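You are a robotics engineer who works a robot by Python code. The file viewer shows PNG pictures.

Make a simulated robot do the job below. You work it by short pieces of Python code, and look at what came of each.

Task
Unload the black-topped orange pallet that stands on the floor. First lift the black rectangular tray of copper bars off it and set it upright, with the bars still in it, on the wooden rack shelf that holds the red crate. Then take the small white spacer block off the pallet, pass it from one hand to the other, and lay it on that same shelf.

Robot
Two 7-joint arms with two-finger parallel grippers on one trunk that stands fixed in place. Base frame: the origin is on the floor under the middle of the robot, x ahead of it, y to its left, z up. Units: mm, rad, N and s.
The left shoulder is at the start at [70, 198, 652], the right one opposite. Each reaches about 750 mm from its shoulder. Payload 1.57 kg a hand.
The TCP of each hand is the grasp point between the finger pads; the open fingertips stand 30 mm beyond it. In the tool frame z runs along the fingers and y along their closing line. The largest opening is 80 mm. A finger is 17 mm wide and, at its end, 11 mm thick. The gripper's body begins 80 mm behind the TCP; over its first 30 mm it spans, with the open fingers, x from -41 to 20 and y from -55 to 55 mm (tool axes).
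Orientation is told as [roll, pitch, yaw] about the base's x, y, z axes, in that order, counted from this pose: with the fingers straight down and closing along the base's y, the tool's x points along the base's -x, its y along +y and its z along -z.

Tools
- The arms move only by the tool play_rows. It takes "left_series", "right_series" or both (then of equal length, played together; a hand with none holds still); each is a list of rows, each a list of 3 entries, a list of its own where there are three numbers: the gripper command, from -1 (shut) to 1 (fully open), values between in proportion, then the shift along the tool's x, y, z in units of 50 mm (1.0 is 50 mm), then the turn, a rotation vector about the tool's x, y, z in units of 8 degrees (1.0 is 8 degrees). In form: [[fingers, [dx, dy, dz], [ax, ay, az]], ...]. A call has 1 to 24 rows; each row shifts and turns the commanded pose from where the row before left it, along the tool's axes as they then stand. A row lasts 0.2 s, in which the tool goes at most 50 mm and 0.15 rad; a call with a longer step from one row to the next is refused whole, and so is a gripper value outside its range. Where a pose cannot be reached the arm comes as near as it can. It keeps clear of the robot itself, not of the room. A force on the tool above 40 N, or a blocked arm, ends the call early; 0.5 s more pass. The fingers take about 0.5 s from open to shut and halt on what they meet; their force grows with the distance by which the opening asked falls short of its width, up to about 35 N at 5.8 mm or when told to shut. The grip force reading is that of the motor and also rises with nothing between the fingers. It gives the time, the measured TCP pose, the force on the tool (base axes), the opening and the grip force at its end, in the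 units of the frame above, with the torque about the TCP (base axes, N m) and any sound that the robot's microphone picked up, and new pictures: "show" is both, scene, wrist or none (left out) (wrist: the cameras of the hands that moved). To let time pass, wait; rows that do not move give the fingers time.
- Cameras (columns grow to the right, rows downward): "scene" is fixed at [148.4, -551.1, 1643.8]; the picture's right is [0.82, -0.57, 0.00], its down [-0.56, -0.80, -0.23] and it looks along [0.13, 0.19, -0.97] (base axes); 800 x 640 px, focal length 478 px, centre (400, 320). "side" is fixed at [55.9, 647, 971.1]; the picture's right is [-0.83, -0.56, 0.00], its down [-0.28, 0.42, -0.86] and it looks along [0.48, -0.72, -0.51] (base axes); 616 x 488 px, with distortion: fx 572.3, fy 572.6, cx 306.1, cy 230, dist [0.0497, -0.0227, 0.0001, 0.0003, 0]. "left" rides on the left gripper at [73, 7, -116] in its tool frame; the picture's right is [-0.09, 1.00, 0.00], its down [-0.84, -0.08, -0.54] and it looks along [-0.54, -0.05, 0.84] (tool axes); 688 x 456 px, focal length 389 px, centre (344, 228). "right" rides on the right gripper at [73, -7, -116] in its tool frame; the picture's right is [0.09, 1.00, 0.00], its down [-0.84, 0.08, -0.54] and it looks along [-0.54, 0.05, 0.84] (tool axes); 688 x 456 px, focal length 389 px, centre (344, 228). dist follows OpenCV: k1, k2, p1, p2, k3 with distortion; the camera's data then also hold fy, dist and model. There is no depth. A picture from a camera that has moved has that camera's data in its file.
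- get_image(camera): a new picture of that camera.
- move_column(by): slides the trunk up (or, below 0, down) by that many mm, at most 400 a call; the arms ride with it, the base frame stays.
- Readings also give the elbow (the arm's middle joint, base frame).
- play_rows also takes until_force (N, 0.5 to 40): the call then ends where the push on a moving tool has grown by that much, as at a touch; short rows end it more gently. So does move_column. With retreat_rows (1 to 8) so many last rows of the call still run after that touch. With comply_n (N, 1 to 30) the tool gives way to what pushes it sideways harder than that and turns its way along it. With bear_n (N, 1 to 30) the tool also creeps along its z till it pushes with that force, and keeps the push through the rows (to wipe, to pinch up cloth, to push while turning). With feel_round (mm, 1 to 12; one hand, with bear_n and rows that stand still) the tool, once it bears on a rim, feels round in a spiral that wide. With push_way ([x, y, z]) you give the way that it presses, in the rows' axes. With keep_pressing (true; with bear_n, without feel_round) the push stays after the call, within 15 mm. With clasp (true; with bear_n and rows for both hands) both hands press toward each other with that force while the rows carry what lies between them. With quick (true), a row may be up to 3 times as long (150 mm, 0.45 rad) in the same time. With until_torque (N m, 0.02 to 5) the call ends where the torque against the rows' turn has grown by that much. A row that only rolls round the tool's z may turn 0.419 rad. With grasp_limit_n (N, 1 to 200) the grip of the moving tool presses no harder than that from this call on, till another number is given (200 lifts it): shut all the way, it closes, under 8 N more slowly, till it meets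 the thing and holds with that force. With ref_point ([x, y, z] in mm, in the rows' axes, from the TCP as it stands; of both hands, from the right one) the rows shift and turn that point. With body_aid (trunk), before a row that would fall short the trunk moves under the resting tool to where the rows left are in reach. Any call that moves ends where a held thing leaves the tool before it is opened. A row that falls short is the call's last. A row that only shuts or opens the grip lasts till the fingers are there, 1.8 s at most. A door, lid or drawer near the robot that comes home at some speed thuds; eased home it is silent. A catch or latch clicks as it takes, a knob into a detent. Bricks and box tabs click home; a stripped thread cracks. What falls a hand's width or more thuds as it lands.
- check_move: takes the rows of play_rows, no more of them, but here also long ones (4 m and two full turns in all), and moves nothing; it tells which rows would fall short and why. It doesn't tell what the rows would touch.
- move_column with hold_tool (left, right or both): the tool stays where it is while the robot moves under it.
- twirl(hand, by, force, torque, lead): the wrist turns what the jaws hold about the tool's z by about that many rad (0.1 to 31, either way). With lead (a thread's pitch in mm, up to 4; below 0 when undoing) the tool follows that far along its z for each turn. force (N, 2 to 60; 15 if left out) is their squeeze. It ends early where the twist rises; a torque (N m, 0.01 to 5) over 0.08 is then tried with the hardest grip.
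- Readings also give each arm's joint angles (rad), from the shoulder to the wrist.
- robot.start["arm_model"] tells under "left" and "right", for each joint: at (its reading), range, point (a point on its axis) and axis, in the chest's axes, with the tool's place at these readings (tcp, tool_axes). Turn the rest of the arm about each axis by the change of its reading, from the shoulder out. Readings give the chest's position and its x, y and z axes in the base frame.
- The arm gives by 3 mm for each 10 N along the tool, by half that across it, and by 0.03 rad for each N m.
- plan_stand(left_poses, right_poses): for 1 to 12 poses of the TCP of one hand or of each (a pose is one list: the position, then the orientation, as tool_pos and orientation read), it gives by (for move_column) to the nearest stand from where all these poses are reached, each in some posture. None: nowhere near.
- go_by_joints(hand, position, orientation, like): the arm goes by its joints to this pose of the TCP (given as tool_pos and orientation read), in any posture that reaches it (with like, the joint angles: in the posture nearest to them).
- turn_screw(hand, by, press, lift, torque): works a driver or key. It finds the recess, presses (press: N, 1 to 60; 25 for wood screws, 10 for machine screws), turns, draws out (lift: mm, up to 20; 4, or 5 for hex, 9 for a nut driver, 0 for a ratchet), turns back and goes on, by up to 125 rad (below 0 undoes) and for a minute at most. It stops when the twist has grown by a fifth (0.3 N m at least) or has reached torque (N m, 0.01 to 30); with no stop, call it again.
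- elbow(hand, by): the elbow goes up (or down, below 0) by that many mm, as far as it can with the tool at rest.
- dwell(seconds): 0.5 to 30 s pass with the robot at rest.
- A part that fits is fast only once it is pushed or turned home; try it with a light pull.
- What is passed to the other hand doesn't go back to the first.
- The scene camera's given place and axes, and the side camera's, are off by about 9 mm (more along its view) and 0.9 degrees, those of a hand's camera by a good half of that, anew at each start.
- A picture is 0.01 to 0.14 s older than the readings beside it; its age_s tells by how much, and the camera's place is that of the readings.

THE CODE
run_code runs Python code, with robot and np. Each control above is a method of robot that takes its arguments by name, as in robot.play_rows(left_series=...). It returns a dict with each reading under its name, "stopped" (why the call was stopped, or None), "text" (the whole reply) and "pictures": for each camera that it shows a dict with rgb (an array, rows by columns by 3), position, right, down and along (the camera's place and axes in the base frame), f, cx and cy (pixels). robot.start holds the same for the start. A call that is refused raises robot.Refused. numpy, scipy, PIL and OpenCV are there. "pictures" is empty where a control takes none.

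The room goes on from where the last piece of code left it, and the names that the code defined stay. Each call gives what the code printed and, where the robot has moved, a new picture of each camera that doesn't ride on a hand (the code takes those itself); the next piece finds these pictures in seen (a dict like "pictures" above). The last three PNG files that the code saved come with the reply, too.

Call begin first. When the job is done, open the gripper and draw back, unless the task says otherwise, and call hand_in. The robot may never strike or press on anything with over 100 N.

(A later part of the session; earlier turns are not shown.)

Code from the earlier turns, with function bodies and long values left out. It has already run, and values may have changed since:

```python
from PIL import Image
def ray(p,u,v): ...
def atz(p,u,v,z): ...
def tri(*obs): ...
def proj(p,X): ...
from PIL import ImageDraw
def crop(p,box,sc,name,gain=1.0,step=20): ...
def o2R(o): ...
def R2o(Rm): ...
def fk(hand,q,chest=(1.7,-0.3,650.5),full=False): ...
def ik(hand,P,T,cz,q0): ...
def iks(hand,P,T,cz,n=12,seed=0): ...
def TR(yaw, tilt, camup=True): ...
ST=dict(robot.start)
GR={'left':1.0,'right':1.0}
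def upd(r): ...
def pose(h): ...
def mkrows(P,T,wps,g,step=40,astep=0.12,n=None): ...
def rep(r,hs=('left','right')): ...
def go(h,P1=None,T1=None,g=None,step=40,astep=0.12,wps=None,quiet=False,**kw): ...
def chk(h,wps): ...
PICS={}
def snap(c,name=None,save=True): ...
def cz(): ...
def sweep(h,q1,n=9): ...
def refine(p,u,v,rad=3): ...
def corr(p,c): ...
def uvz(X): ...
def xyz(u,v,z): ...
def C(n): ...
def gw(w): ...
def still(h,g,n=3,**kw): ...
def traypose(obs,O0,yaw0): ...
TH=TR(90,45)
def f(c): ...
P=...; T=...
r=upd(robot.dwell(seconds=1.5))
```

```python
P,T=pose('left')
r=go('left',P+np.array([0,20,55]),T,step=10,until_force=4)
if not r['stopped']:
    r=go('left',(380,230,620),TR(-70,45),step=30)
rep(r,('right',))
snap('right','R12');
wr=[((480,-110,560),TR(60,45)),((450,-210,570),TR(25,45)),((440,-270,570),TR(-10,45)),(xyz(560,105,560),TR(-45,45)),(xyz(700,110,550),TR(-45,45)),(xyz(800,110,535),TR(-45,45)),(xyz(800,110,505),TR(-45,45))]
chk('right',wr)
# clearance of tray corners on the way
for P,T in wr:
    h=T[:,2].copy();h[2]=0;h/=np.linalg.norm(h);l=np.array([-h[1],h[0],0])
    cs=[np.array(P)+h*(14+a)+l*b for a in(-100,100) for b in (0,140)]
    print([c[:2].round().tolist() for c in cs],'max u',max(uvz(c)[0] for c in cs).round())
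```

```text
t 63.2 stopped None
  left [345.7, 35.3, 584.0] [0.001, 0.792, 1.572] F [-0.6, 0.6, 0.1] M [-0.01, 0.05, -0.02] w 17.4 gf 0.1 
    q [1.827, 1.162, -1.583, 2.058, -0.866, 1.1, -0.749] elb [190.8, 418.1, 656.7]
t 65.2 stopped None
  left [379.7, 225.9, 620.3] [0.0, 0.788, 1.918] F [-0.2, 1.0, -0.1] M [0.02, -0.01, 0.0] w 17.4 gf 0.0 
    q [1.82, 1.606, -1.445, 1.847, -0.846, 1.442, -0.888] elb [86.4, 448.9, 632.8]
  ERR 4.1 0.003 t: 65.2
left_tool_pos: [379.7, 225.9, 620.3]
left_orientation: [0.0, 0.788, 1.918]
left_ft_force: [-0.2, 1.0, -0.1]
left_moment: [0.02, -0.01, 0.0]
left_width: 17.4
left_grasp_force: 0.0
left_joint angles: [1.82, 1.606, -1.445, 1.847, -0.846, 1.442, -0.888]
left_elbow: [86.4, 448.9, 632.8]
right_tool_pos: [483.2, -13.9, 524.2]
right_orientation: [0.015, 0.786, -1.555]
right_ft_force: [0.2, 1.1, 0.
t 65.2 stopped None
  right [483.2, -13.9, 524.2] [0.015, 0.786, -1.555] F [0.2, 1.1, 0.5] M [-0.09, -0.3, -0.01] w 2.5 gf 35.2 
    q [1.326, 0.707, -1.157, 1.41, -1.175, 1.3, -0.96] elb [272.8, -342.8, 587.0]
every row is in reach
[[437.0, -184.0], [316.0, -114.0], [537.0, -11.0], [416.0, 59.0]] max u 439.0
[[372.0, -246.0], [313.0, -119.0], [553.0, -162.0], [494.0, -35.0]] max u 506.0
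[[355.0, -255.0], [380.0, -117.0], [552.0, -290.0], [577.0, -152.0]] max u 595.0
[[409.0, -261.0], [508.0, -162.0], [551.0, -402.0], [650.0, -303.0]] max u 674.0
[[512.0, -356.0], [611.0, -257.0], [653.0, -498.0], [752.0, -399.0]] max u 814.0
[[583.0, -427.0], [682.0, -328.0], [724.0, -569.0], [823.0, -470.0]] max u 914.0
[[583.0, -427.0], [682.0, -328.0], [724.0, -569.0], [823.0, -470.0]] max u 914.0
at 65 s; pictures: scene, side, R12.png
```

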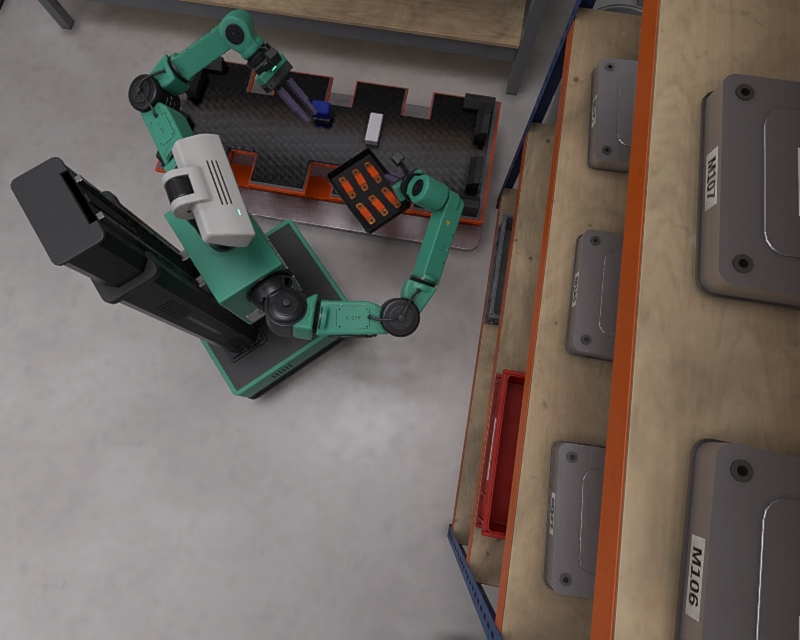

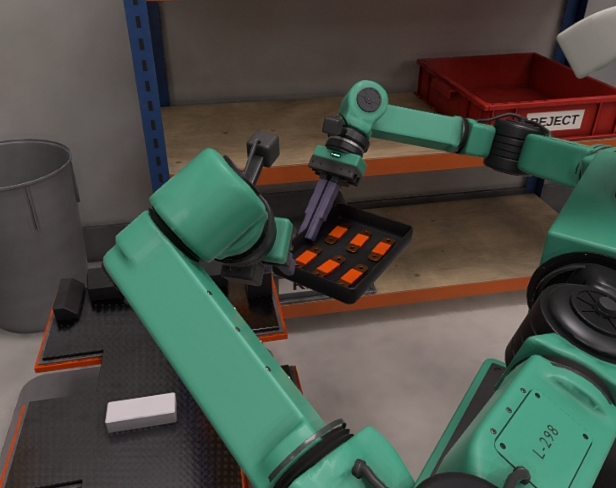

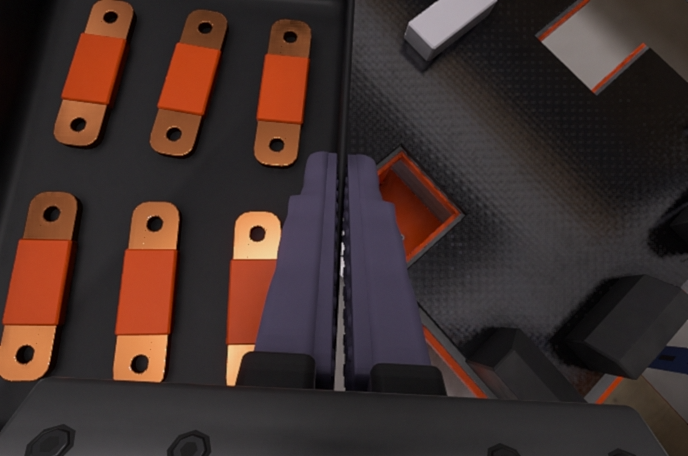

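```python
r=go('right',wps=wr[:2],step=15,astep=0.06)
if not r['stopped']: r=go('right',wps=wr[2:4],step=15,astep=0.06)
snap('right','R13');
```

```text
t 69.7 stopped None
  right [450.9, -211.5, 574.2] [-0.011, 0.783, -2.715] F [0.4, -0.6, -4.5] M [-0.27, -0.05, 0.03] w 2.5 gf 35.1 
    q [1.365, 1.536, -1.0, 2.082, -1.496, 1.115, 0.15] elb [105.9, -447.0, 635.7]
  ERR 4.5 0.008 t: 69.7
left_tool_pos: [381.0, 227.3, 620.1]
left_orientation: [0.0, 0.785, 1.916]
left_ft_force: [0.0, -0.6, -0.2]
left_moment: [0.02, -0.01, 0.01]
left_width: 17.4
left_grasp_force: 0.0
left_joint angles: [1.82, 1.602, -1.445, 1.845, -0.846, 1.442, -0.888]
left_elbow: [87.4, 446.2, 634.3]
right_tool_pos: [450.9, -211.5, 574.2]
right_orientation: [-0.011, 0.783, -2.715]
right_ft_force: [0.4, -0.6
t 75.1 stopped None
  right [470.0, -322.0, 558.5] [0.006, 0.784, 2.365] F [0.7, -0.1, -4.2] M [-0.19, 0.22, -0.01] w 2.5 gf 34.9 
    q [1.438, 1.222, -1.014, 2.007, -2.255, 1.868, 1.279] elb [178.0, -425.2, 629.8]
at 75 s; pictures: scene, side, R13.png
```

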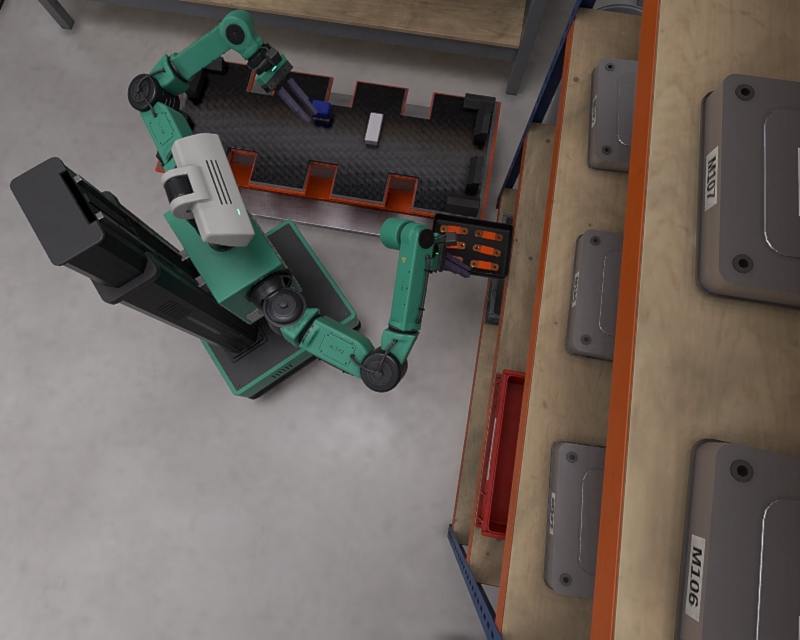

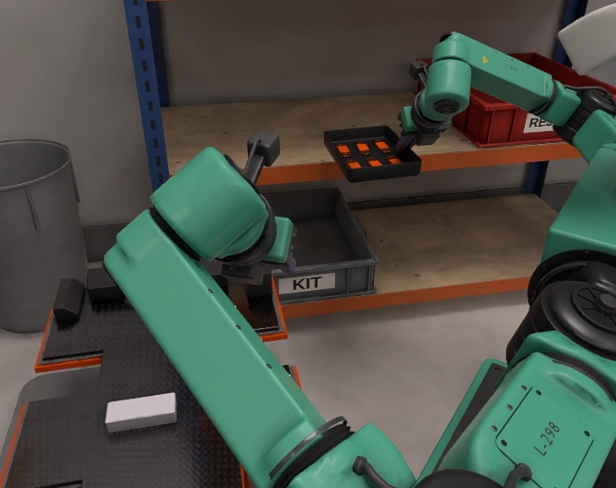

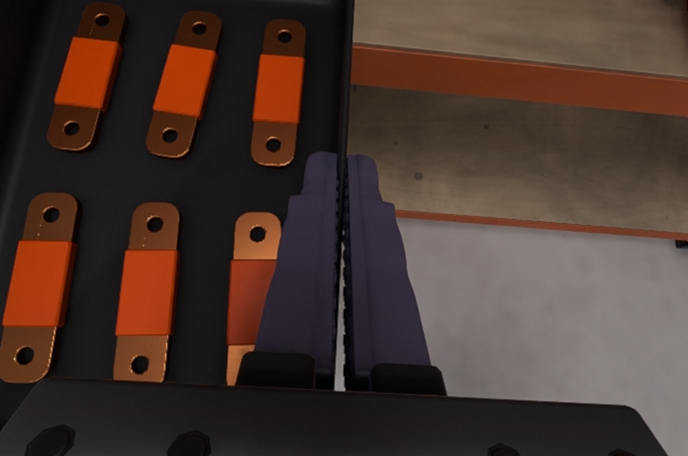

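```python
o12={(0,0):(110,17),(0,1):(78,124),(0,2):(52,213),(0,3):(24,354),(1,0):(205,28),(1,1):(174,134),(1,2):(154,223),(1,3):(139,363),(2,0):(290,37),(2,1):(276,145),(2,2):(257,233)}
o13={(0,0):(102,20),(0,1):(71,128),(0,2):(51,214),(0,3):(25,355),(1,0):(199,29),(1,1):(170,135),(1,2):(154,224),(1,3):(139,364),(2,0):(284,37),(2,1):(273,145),(2,2):(257,234)}
traypose([('R12',10,o12)],(413,0,522),-90)
P,T=pose('right')
O2,RT2=traypose([('R13',10,o13)],P+xyz(14,70,-5),135)
print(uvz(O2),uvz(P))
Image.fromarray(np.vstack([(255*(PICS[n]['rgb']/255.)**.5).astype(np.uint8) for n in ('R12','R13')])).save('a.png')
```

```text
tray [413.22   1.66 518.8 ] rot deg [-1.13 -2.09  0.59] rms 0.5
tray [ 529.89 -281.56  550.74] rot deg [0.3  1.11 1.91] rms 1.32
[573.79 175.6  550.74] [560.03 104.65 558.5 ]
at 75 s; pictures: a.png
```

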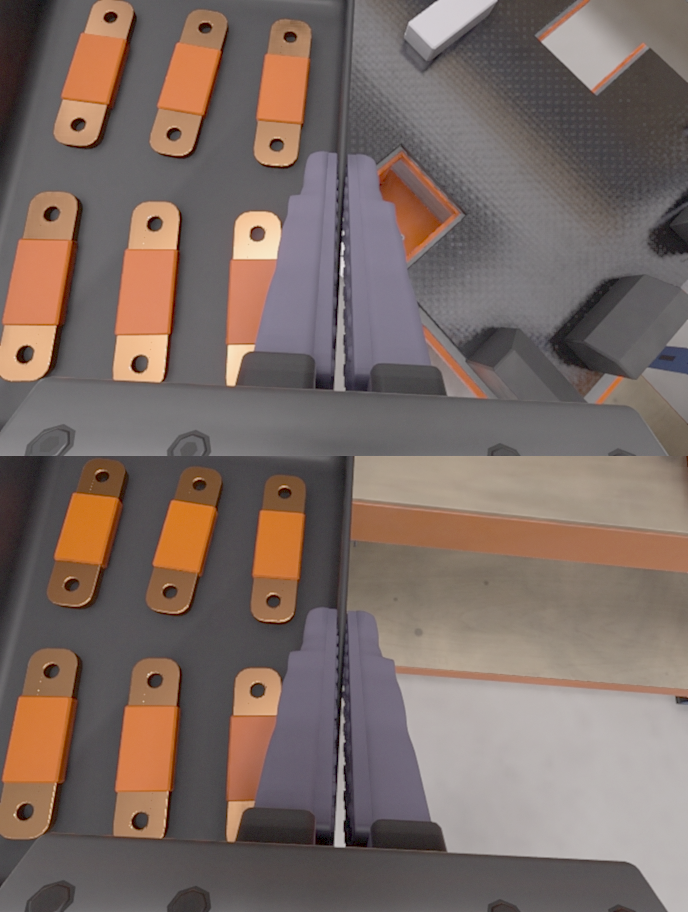

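```python
TS=TR(-45,45)
r=go('right',wps=[(xyz(700,110,548),TS)],step=14)
if not r['stopped']: r=go('right',wps=[(xyz(802,112,537),TS)],step=12)
print(uvz(pose('right')[0]))
snap('right','R14');
```

```text
t 77.8 stopped None
  right [572.7, -417.1, 547.5] [0.004, 0.786, 2.354] F [-0.2, -0.2, -4.0] M [-0.16, 0.25, 0.0] w 2.5 gf 35.4 
    q [1.421, 1.091, -1.023, 1.435, -2.386, 1.541, 0.953] elb [205.7, -410.4, 622.7]
t 79.9 stopped None
  right [647.1, -487.3, 538.1] [-0.007, 0.786, 2.353] F [-0.8, -0.2, -3.6] M [-0.17, 0.2, -0.01] w 2.5 gf 34.6 
    q [1.506, 0.826, -0.988, 0.761, -2.463, 1.244, 0.637] elb [255.3, -365.5, 631.3]
[802.15 113.   538.1 ]
at 80 s; pictures: scene, side, R14.png
```

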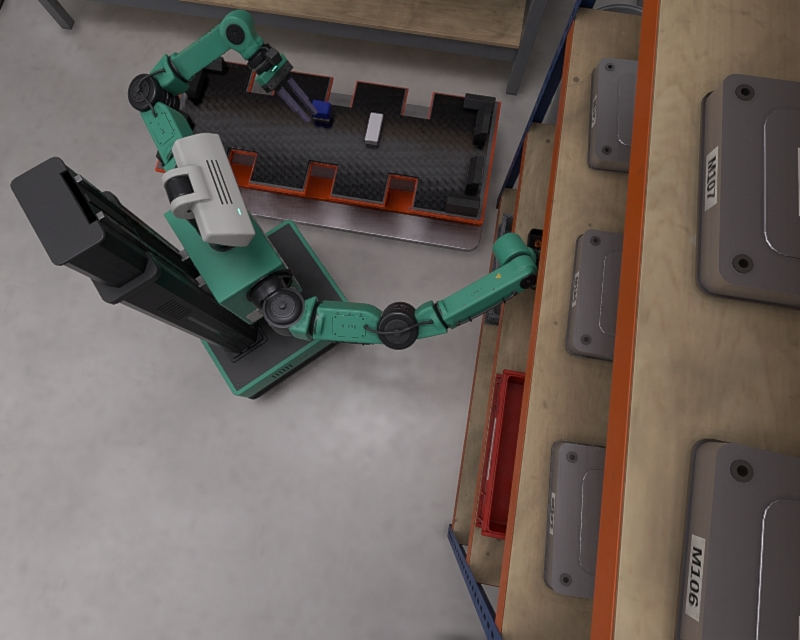

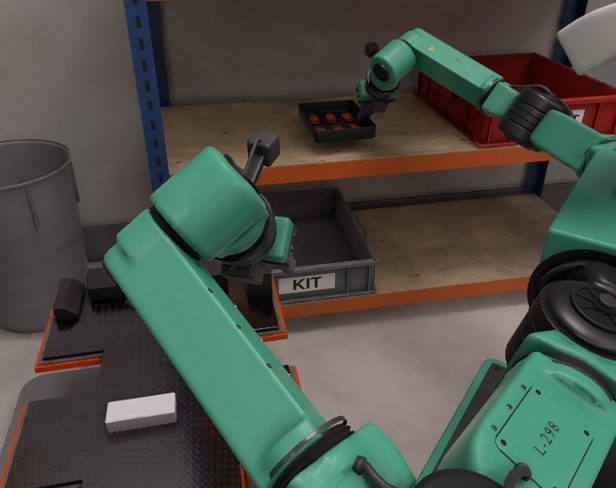

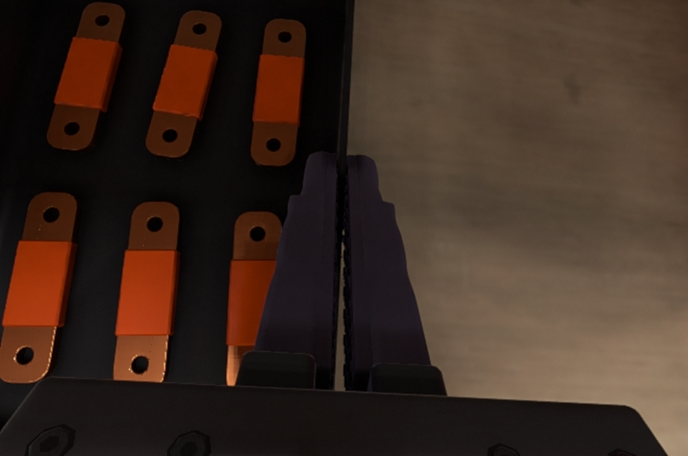

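```python
r=go('right',xyz(802,113,503),TS,step=2.5,until_force=4)
print(uvz(pose('right')[0]))
r=upd(robot.dwell(seconds=0.8));print(r['right_mean force'],r['right_moment'],r['right_tool_pos'])
snap('right','R15');
```

```text
t 83.4 stopped stopped in row 15 (right hand): the force on the tool changed by as much as was asked; the commanded pose now lies on the row's line, as far along as the tool got
  right [647.4, -485.6, 506.9] [-0.011, 0.798, 2.348] F [0.1, 0.3, -2.4] M [-0.21, 0.04, 0.03] w 2.5 gf 35.6 
    q [1.428, 0.855, -1.0, 0.817, -2.456, 1.194, 0.7] elb [250.0, -375.1, 617.2]
  ERR 4.2 0.015 t: 83.4
left_tool_pos: [381.0, 227.1, 620.1]
left_orientation: [0.0, 0.785, 1.916]
left_ft_force: [0.7, -0.3, 0.8]
left_moment: [0.02, 0.0, 0.01]
left_width: 17.4
left_grasp_force: 0.0
left_joint angles: [1.817, 1.607, -1.449, 1.85, -0.846, 1.436, -0.894]
left_elbow: [85.4, 447.5, 637.1]
right_tool_pos: [647.4, -485.6, 506.9]
right_orientation: [-0.011, 0.798, 2.348]
right_ft_force: [0.1, 0.3, -2.
[801.16 114.41 506.9 ]
[-0.09, 0.1, -2.14] [-0.16, -0.1, 0.02] [647.3, -486.0, 507.3]
at 84 s; pictures: scene, side, R15.png
```

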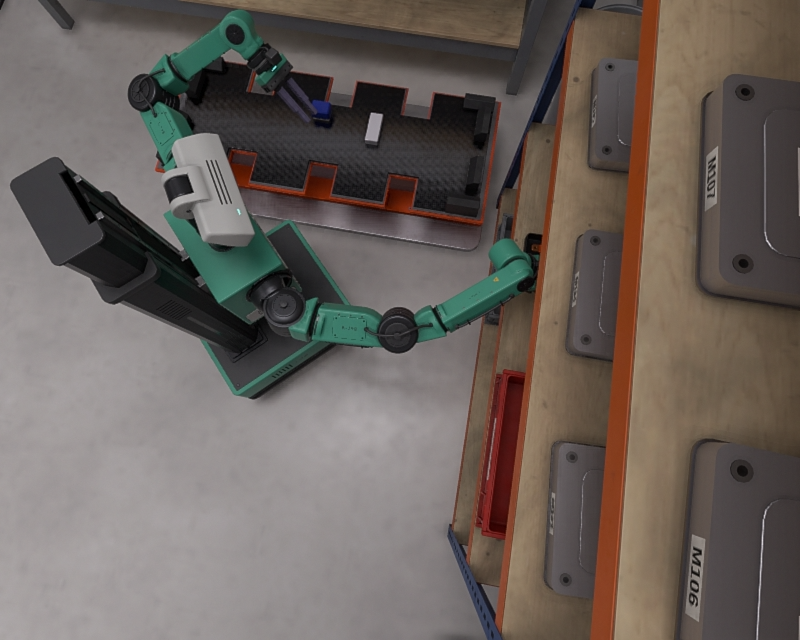

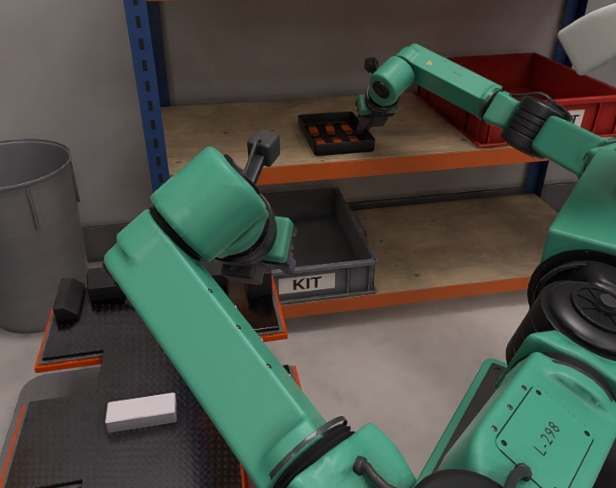

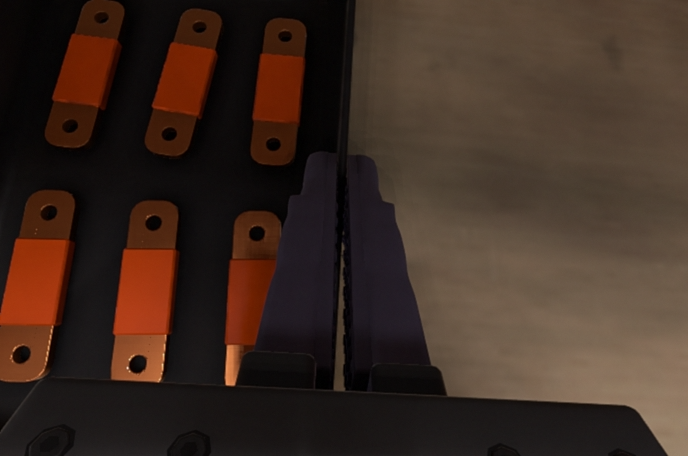

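```python
def nudge(h,d,**kw):
    P,T=pose(h)
    return upd(robot.play_rows(**{h+'_series':[[float(GR[h]),(T.T@np.array(d,float)/50).tolist(),[0,0,0]]]},**kw))
for i in range(4):
    r=nudge('right',(0,0,-1.0))
    r=upd(robot.dwell(seconds=0.6));print(r['right_mean force'],r['right_moment'],r['right_tool_pos'])
    if r['right_mean force'][2]>-0.5: break
```

```text
[-0.06, -0.33, 0.76] [-0.43, -0.33, -0.05] [647.6, -485.6, 506.9]
at 85 s; pictures: scene, side
```

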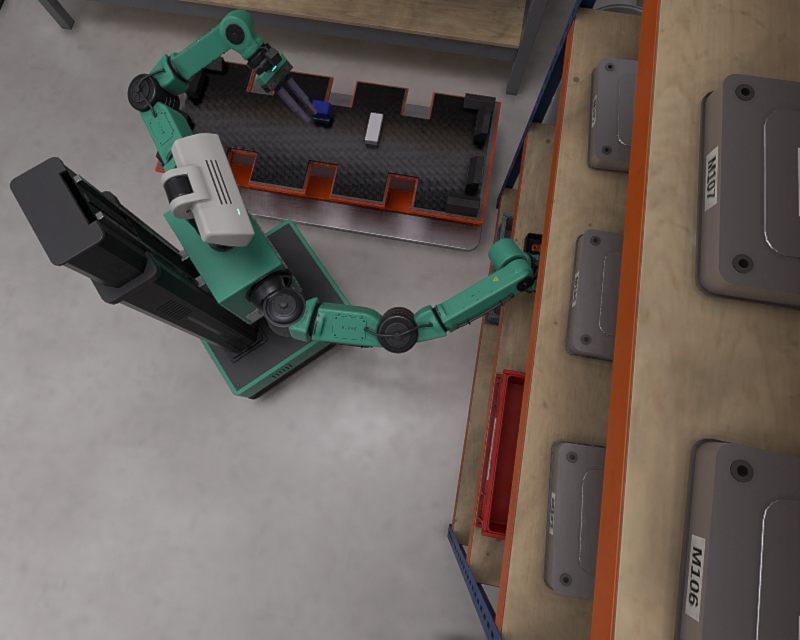

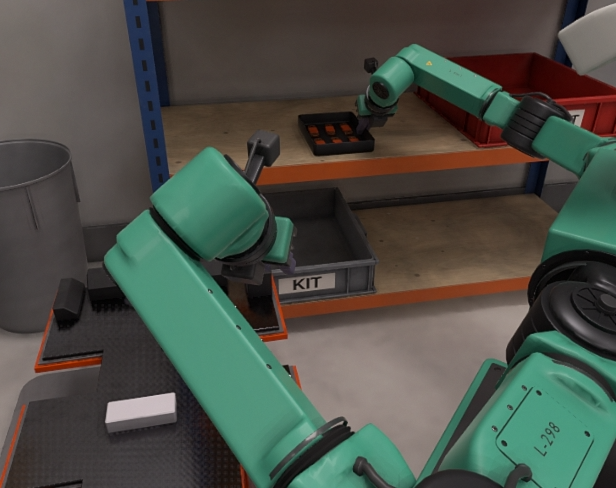

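```python
P,T=pose('right')
r=upd(robot.play_rows(right_series=[[-1,(T.T@np.array([0,0,-0.5])/50).tolist(),[0,0.07,0]]]*2))
r=upd(robot.dwell(seconds=0.6));print(r['right_mean force'],r['right_moment'],r['right_tool_pos'])
ZT=r['right_tool_pos'][2]
r=still('right',gw(8),2)
r=still('right',gw(17),3)
snap('right','R16');
P,T=pose('right')
r=go('right',P+xyz(-15,0,45),T,step=8,until_force=4)
snap('right','R17');
```

```text
[0.9, 0.2, 3.1] [0.15, 0.2, 0.0] [646.0, -485.4, 506.9]
t 88.2 stopped None
  right [646.4, -485.1, 507.1] [-0.01, 0.797, 2.348] F [-0.4, 0.1, -0.1] M [-0.05, 0.01, -0.03] w 7.0 gf 0.1 
    q [1.428, 0.855, -1.002, 0.819, -2.457, 1.197, 0.702] elb [250.6, -374.8, 617.4]
t 89.2 stopped None
  right [645.7, -485.5, 507.1] [-0.01, 0.797, 2.348] F [-0.4, -0.4, 0.7] M [0.01, 0.0, -0.04] w 17.0 gf 0.0 
    q [1.428, 0.859, -1.002, 0.822, -2.456, 1.199, 0.702] elb [252.7, -372.4, 616.6]
t 91.5 stopped None
  right [634.8, -476.5, 549.2] [0.002, 0.805, 2.358] F [-0.9, 0.1, -0.1] M [0.01, -0.01, 0.03] w 17.0 gf 0.0 
    q [1.492, 0.894, -1.002, 0.923, -2.459, 1.316, 0.703] elb [249.6, -377.0, 631.6]
  ERR 3.3 0.012 t: 91.5
left_tool_pos: [380.9, 227.2, 620.3]
left_orientation: [0.0, 0.786, 1.917]
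left_ft_force: [0.0, -0.6, -0.3]
left_moment: [0.0, -0.01, 0.01]
left_width: 17.4
left_grasp_force: 0.0
left_joint angles: [1.815, 1.607, -1.449, 1.85, -0.848, 1.436, -0.894]
left_elbow: [85.4, 447.5, 637.1]
right_tool_pos: [634.8, -476.5, 549.2]
right_orientation: [0.002, 0.805, 2.358]
right_ft_force: [-0.9, 0.1, -
at 92 s; pictures: scene, side, R16.png, R17.png
```

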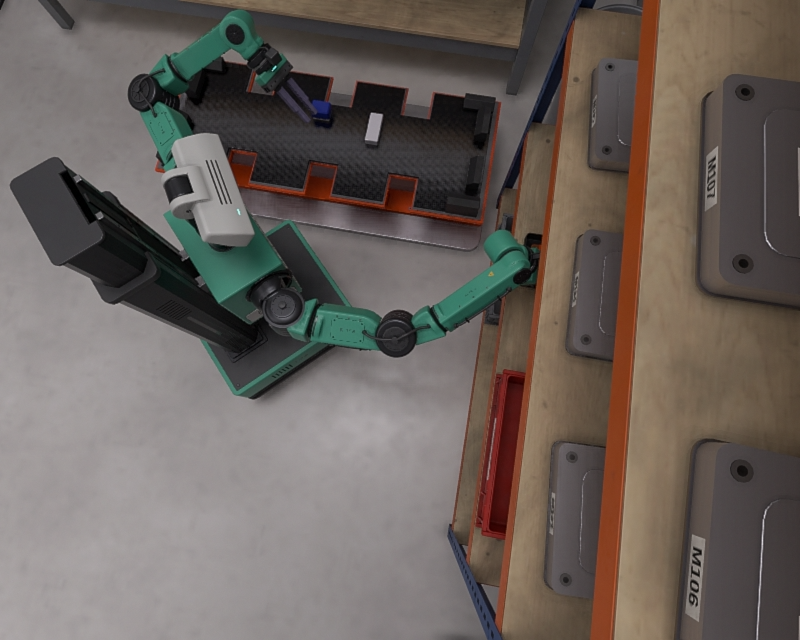

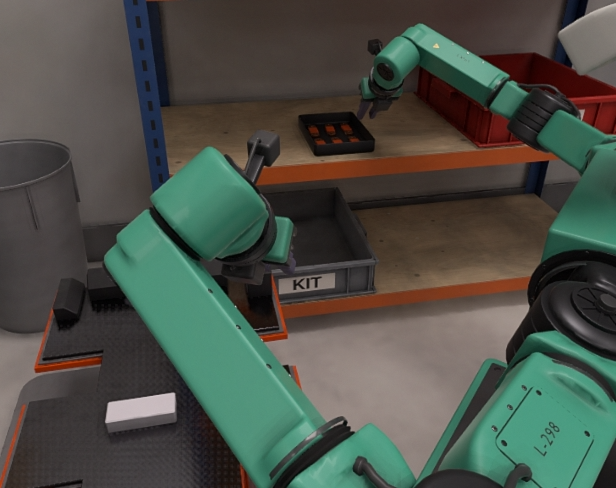

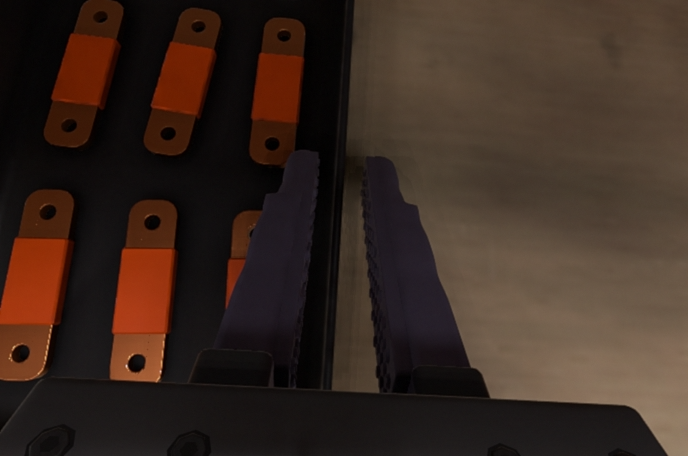

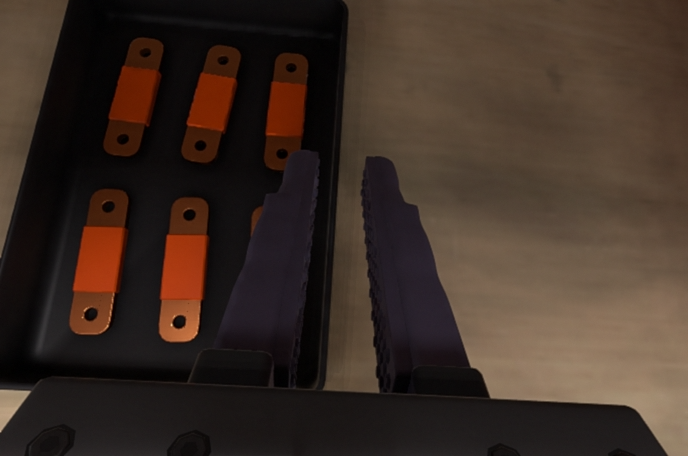

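```python
r=go('right',wps=[(xyz(720,110,570),TS),(xyz(610,110,590),TR(-45,55))],step=25,quiet=True)
snap('right','R18');
r=go('right',wps=[((450,-260,610),TR(10,45)),((450,-200,630),TR(60,45))],g=1,quiet=True)
q=np.array(ST['left_joint angles'])
for P,y,c in [((430,230,600),-35,625),((470,230,580),5,625),(xyz(230,550,540),45,625),(xyz(230,560,420),45,520),(xyz(230.5,579,308),45,520)]:
    q,e=ik('left',np.array(P,float),TR(y,45),c,q);pts=fk('left',q,np.array([2,0,c]),True)[2]
    print(np.round(P),y,q,round(e,3),'elbow',pts[3].round(),'wrist',pts[5].round())
wl=[((430,230,600),TR(-35,45)),((470,230,580),TR(5,45)),(xyz(230,550,540),TR(45,45))]
chk('left',wl)
```

```text
ERR 3.2 0.008 t: 97.5
left_tool_pos: [381.0, 227.3, 619.9]
left_orientation: [-0.001, 0.784, 1.916]
left_ft_force: [0.6, 0.7, 0.4]
left_moment: [-0.01, 0.01, -0.01]
left_width: 17.4
left_grasp_force: 0.0
left_joint angles: [1.808, 1.614, -1.457, 1.857, -0.85, 1.426, -0.902]
left_elbow: [85.7, 449.8, 640.9]
right_tool_pos: [451.9, -198.0, 631.6]
right_orientation: [0.004, 0.784, -2.099]
right_ft_force: [0.0, 0.5
[430 230 600] -35 [ 1.83  1.63 -1.42  2.02 -1.26  1.17 -0.19] 0.0 elbow [ 83. 450. 633.] wrist [309. 315. 748.]
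[470 230 580] 5 [ 1.88  1.33 -1.43  2.1  -1.87  1.4   0.86] 0.0 elbow [150. 435. 655.] wrist [322. 217. 728.]
[552. 226. 540.] 45 [ 1.81  0.74 -1.56  1.58 -2.19  1.74  1.49] 0.0 elbow [268. 346. 674.] wrist [447. 122. 689.]
[559. 233. 420.] 45 [ 1.78  0.75 -1.57  1.56 -2.21  1.7   1.49] 0.0 elbow [268. 348. 563.] wrist [454. 129. 568.]
[572. 246. 308.] 45 [ 1.59  0.73 -1.67  1.5  -2.34  1.5   1.62] 0.0 elbow [274. 346. 521.] wrist [468. 142. 457.]
every row is in reach
at 97 s; pictures: scene, side, R18.png
```

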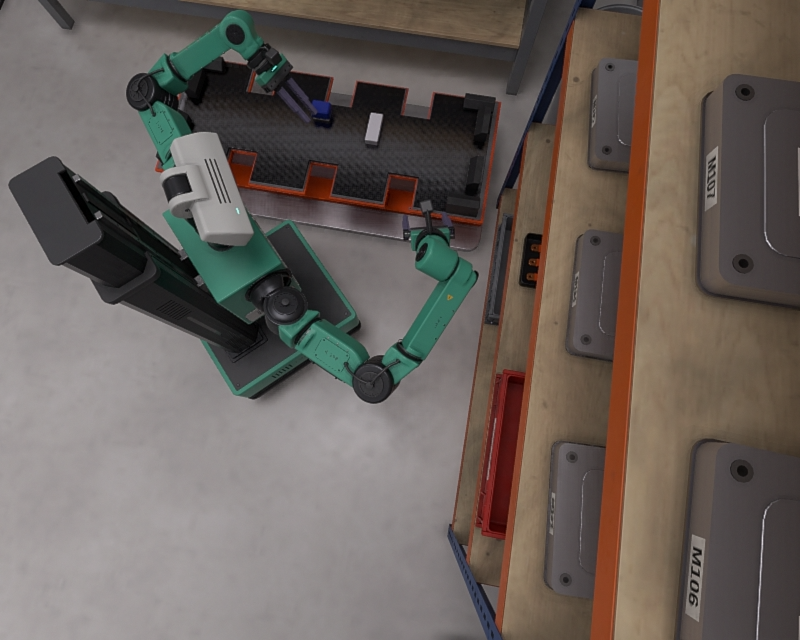

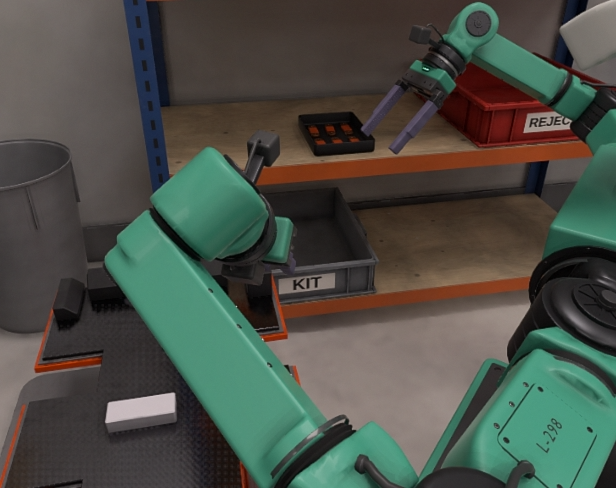

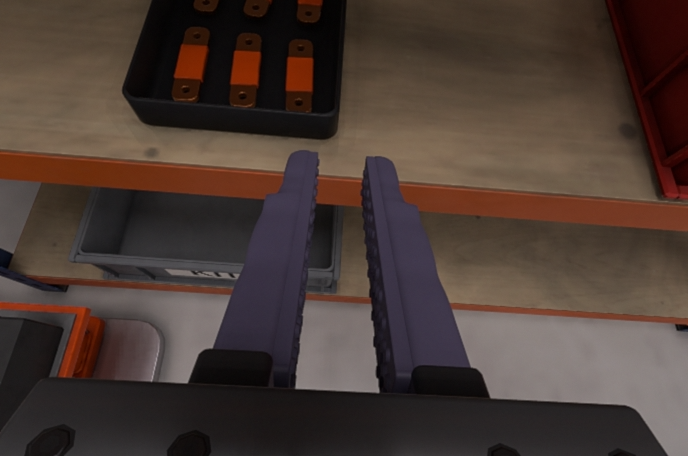

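```python
r=go('left',wps=wl,g=gw(66),quiet=True)
r=upd(robot.move_column(by=-105));rep(r)
TB=TR(45,45)
r=go('left',xyz(230.5,572,365),TB,step=20)
p=snap('left','L15')
im=Image.fromarray(p['rgb']);d=ImageDraw.Draw(im)
for u in (210.5,250.5):
    for v in (569.5,669.5):
        x,y=proj(C('L15'),xyz(u,v,303));d.ellipse([x-2,y-2,x+2,y+2],fill=(255,0,0))
im.save('L15.png')
```

```text
ERR 4.3 0.005 t: 101.5
left_tool_pos: [551.8, 223.2, 543.0]
left_orientation: [0.006, 0.787, -2.352]
left_ft_force: [0.1, 0.3, -0.2]
left_moment: [0.0, 0.02, 0.05]
left_width: 65.8
left_grasp_force: 0.0
left_joint angles: [1.794, 0.737, -1.52, 1.583, -2.204, 1.765, 1.492]
left_elbow: [266.7, 345.0, 674.0]
right_tool_pos: [450.4, -198.4, 631.3]
right_orientation: [0.004, 0.784, -2.101]
right_ft_force: [0.4, 1.6,
t 103.4 stopped None
  left [551.8, 222.9, 437.8] [0.001, 0.788, -2.356] F [-0.7, 0.4, 0.8] M [0.0, 0.01, -0.03] w 65.8 gf 0.0 
    q [1.799, 0.737, -1.524, 1.581, -2.201, 1.761, 1.487] elb [268.5, 346.6, 568.7]
  right [450.2, -200.4, 525.8] [0.002, 0.785, -2.099] F [-0.5, 1.1, 0.2] M [-0.02, 0.04, 0.04] w 80.0 gf 0.1 
    q [1.354, 1.302, -0.873, 1.688, -1.112, 1.417, -0.593] elb [158.7, -431.8, 517.3]
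t 104.6 stopped None
  left [567.6, 242.5, 364.2] [-0.001, 0.787, -2.356] F [0.1, 0.2, -0.2] M [0.0, -0.01, 0.0] w 65.8 gf 0.1 
    q [1.662, 0.764, -1.585, 1.557, -2.295, 1.609, 1.543] elb [269.4, 349.0, 536.4]
at 105 s; pictures: scene, side, L15.png
```

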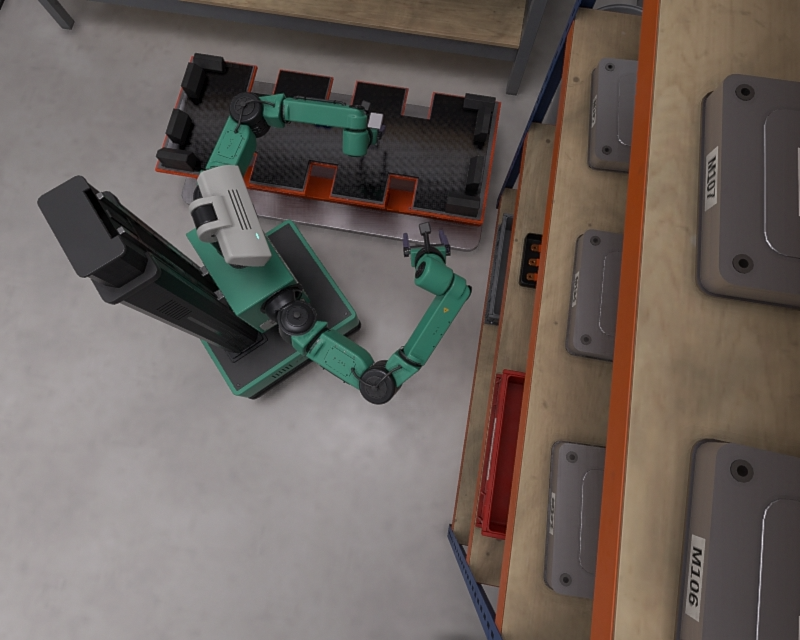

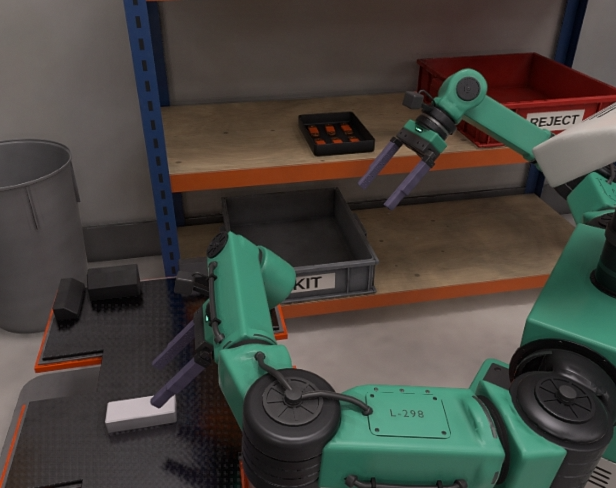

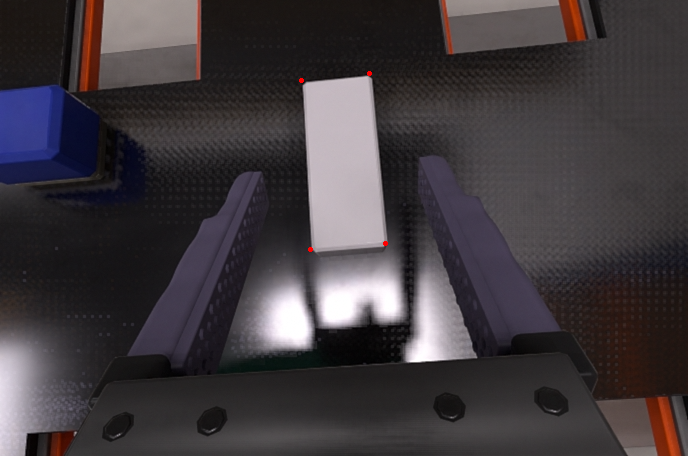

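```python
r=go('left',xyz(231,578,325),TB,step=10,until_force=4,quiet=True)
r=go('left',xyz(231,578,310),TB,step=3,until_force=3)
print(uvz(pose('left')[0]))
snap('left','L16');
if not r['stopped']:
    r=still('left',-1,6,grasp_limit_n=25)
    snap('left','L17');
```

```text
t 108.2 stopped None
  left [571.7, 243.7, 309.3] [-0.002, 0.788, -2.356] F [0.5, 0.3, 0.3] M [-0.03, 0.01, 0.01] w 65.8 gf 0.1 
    q [1.562, 0.744, -1.621, 1.518, -2.363, 1.522, 1.604] elb [273.2, 346.7, 514.7]
[231.93 576.58 309.3 ]
t 110.6 stopped None
  left [571.5, 243.5, 309.3] [-0.001, 0.788, -2.356] F [-0.2, 0.4, 0.8] M [-0.02, -0.01, 0.0] w 39.6 gf 21.6 
    q [1.562, 0.742, -1.621, 1.52, -2.365, 1.524, 1.606] elb [274.9, 346.3, 516.1]
at 111 s; pictures: scene, side, L16.png, L17.png
```

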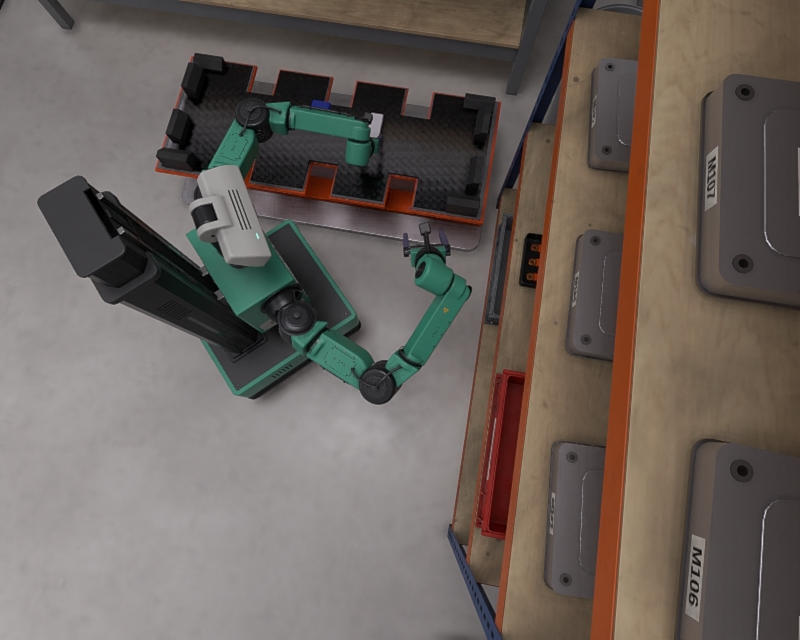

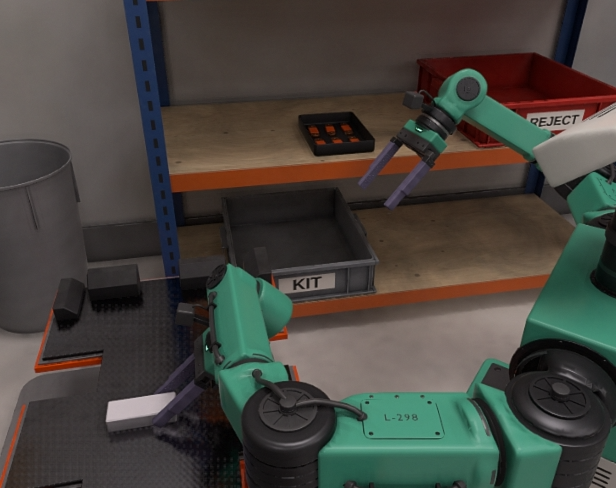

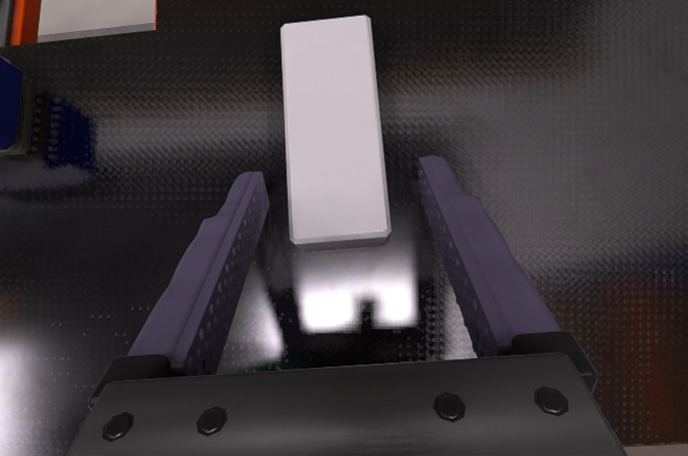

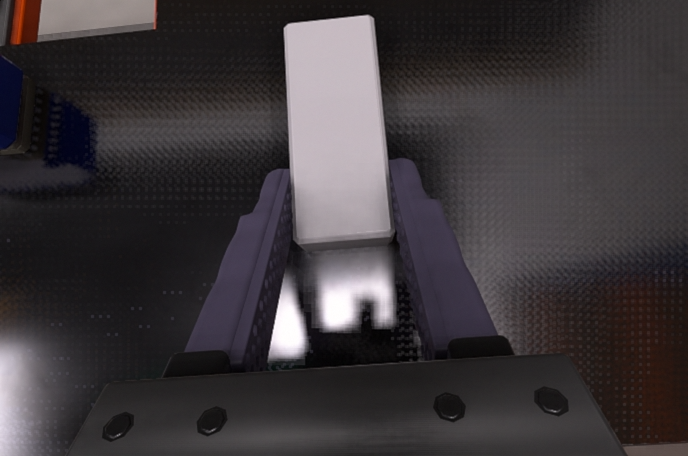

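```python
P,T=pose('left')
BL=T.T@(xyz(uvz(P)[0],619.5,303)-P)   # block top centre in the left tool frame
r=go('left',xyz(232,572,350),TB,step=6)
r=upd(robot.dwell(seconds=0.6));print(r['left_mean force'],r['left_moment'],r['left_width'])
snap('left','L18');
if r['left_width']>35:
    r=go('left',xyz(232,555,440),TB,step=18,quiet=True)
    r=upd(robot.move_column(by=105));rep(r)
    wl=[((470,230,560),TR(5,45)),((440,200,560),TR(-35,45)),((410,110,545),TR(-70,45)),((400,42,540),TR(-90,45))]
    chk('left',wl)
```

```text
t 112.5 stopped None
  left [567.7, 243.3, 349.3] [-0.002, 0.786, -2.358] F [0.4, -0.6, -1.0] M [-0.04, 0.03, 0.01] w 39.6 gf 21.0 
    q [1.627, 0.761, -1.58, 1.553, -2.318, 1.597, 1.555] elb [269.6, 351.4, 530.5]
  ERR 3.1 0.002 t: 112.5
left_tool_pos: [567.7, 243.3, 349.3]
left_orientation: [-0.002, 0.786, -2.358]
left_ft_force: [0.4, -0.6, -1.0]
left_moment: [-0.04, 0.03, 0.01]
left_width: 39.6
left_grasp_force: 21.0
left_joint angles: [1.627, 0.761, -1.58, 1.553, -2.318, 1.597, 1.555]
left_elbow: [269.6, 351.4, 530.5]
right_tool_pos: [450.5, -198.5, 525.1]
right_orientation: [0.003, 0.783, -2.101]
right_ft_force: [-0.8
[0.08, -0.22, -1.53] [-0.06, 0.04, -0.01] 39.6
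t 116.4 stopped None
  left [556.9, 225.7, 543.5] [-0.002, 0.783, -2.358] F [0.2, 0.5, -1.0] M [-0.07, 0.08, 0.0] w 39.6 gf 21.0 
    q [1.806, 0.73, -1.527, 1.55, -2.199, 1.752, 1.466] elb [268.1, 342.3, 672.4]
  right [450.9, -198.4, 629.4] [0.003, 0.783, -2.101] F [0.2, -0.4, 0.4] M [-0.02, 0.01, -0.01] w 80.0 gf 0.0 
    q [1.36, 1.307, -0.881, 1.689, -1.107, 1.414, -0.597] elb [155.2, -433.0, 622.4]
every row is in reach
at 116 s; pictures: scene, side, L18.png
```

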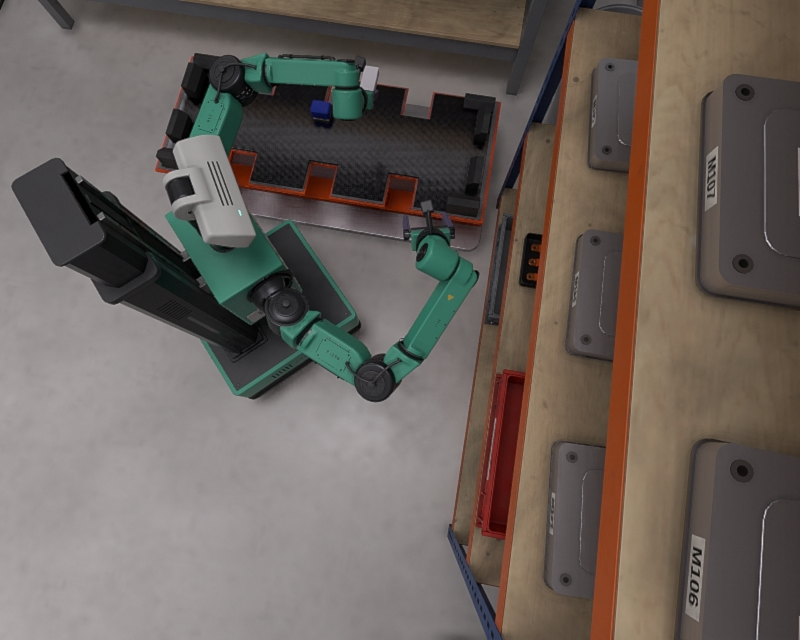

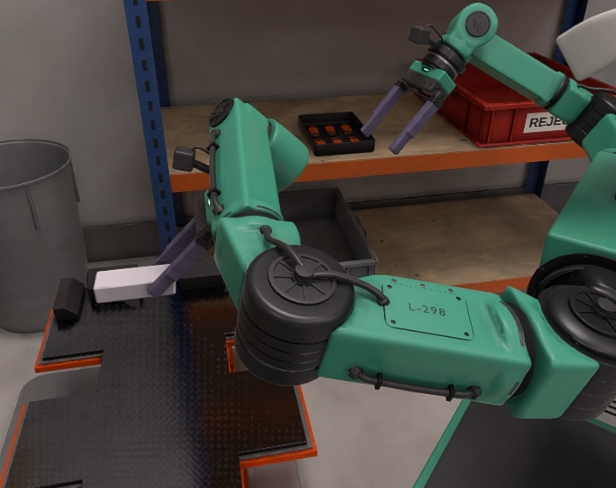

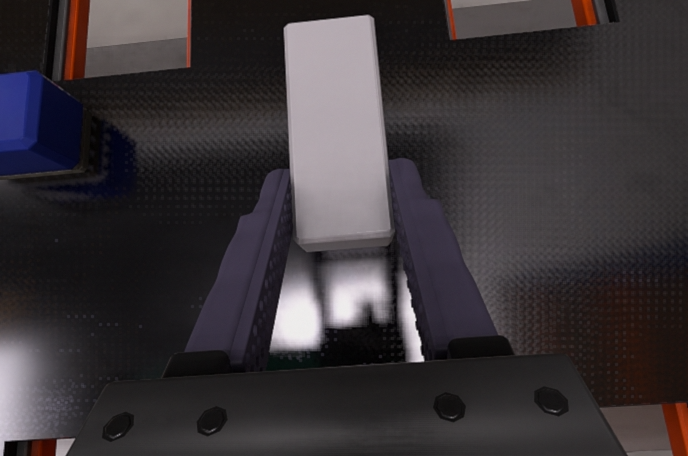

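```python
r=go('left',wps=wl[:2],step=22,astep=0.08,quiet=True)
r=go('left',wps=wl[2:],step=22,astep=0.08)
P,T=pose('left');B=P+T@BL;print('block top centre',B)
r=go('right',wps=[((420,-150,600),TR(80,45)),((B[0],B[1]-90,B[2]+35),TH)],g=gw(68),step=22,astep=0.08)
snap('left','L19');p=snap('right','R19')
P,T=pose('left');B=P+T@BL
im=Image.fromarray(p['rgb']);d=ImageDraw.Draw(im)
for a in (-20,20):
    for b in (-50,50):
        x,y=proj(C('R19'),B+np.array([a,b,0]));d.ellipse([x-2,y-2,x+2,y+2],fill=(255,0,0))
im.save('R19.png')
```

```text
t 124.3 stopped None
  left [400.1, 40.6, 538.9] [-0.011, 0.783, 1.569] F [-0.7, 0.8, -0.6] M [0.05, 0.06, 0.04] w 39.6 gf 21.4 
    q [1.517, 1.072, -1.445, 1.866, -0.995, 1.105, -0.895] elb [213.3, 404.5, 633.3]
block top centre [400.36  -2.58 532.39]
t 126.6 stopped None
  right [402.5, -92.5, 566.3] [0.004, 0.787, -1.564] F [0.2, 0.3, -0.6] M [0.0, -0.03, 0.01] w 67.9 gf 0.1 
    q [1.112, 1.059, -0.826, 1.792, -1.103, 1.442, -0.874] elb [205.7, -406.0, 586.2]
at 127 s; pictures: scene, side, L19.png, R19.png
```

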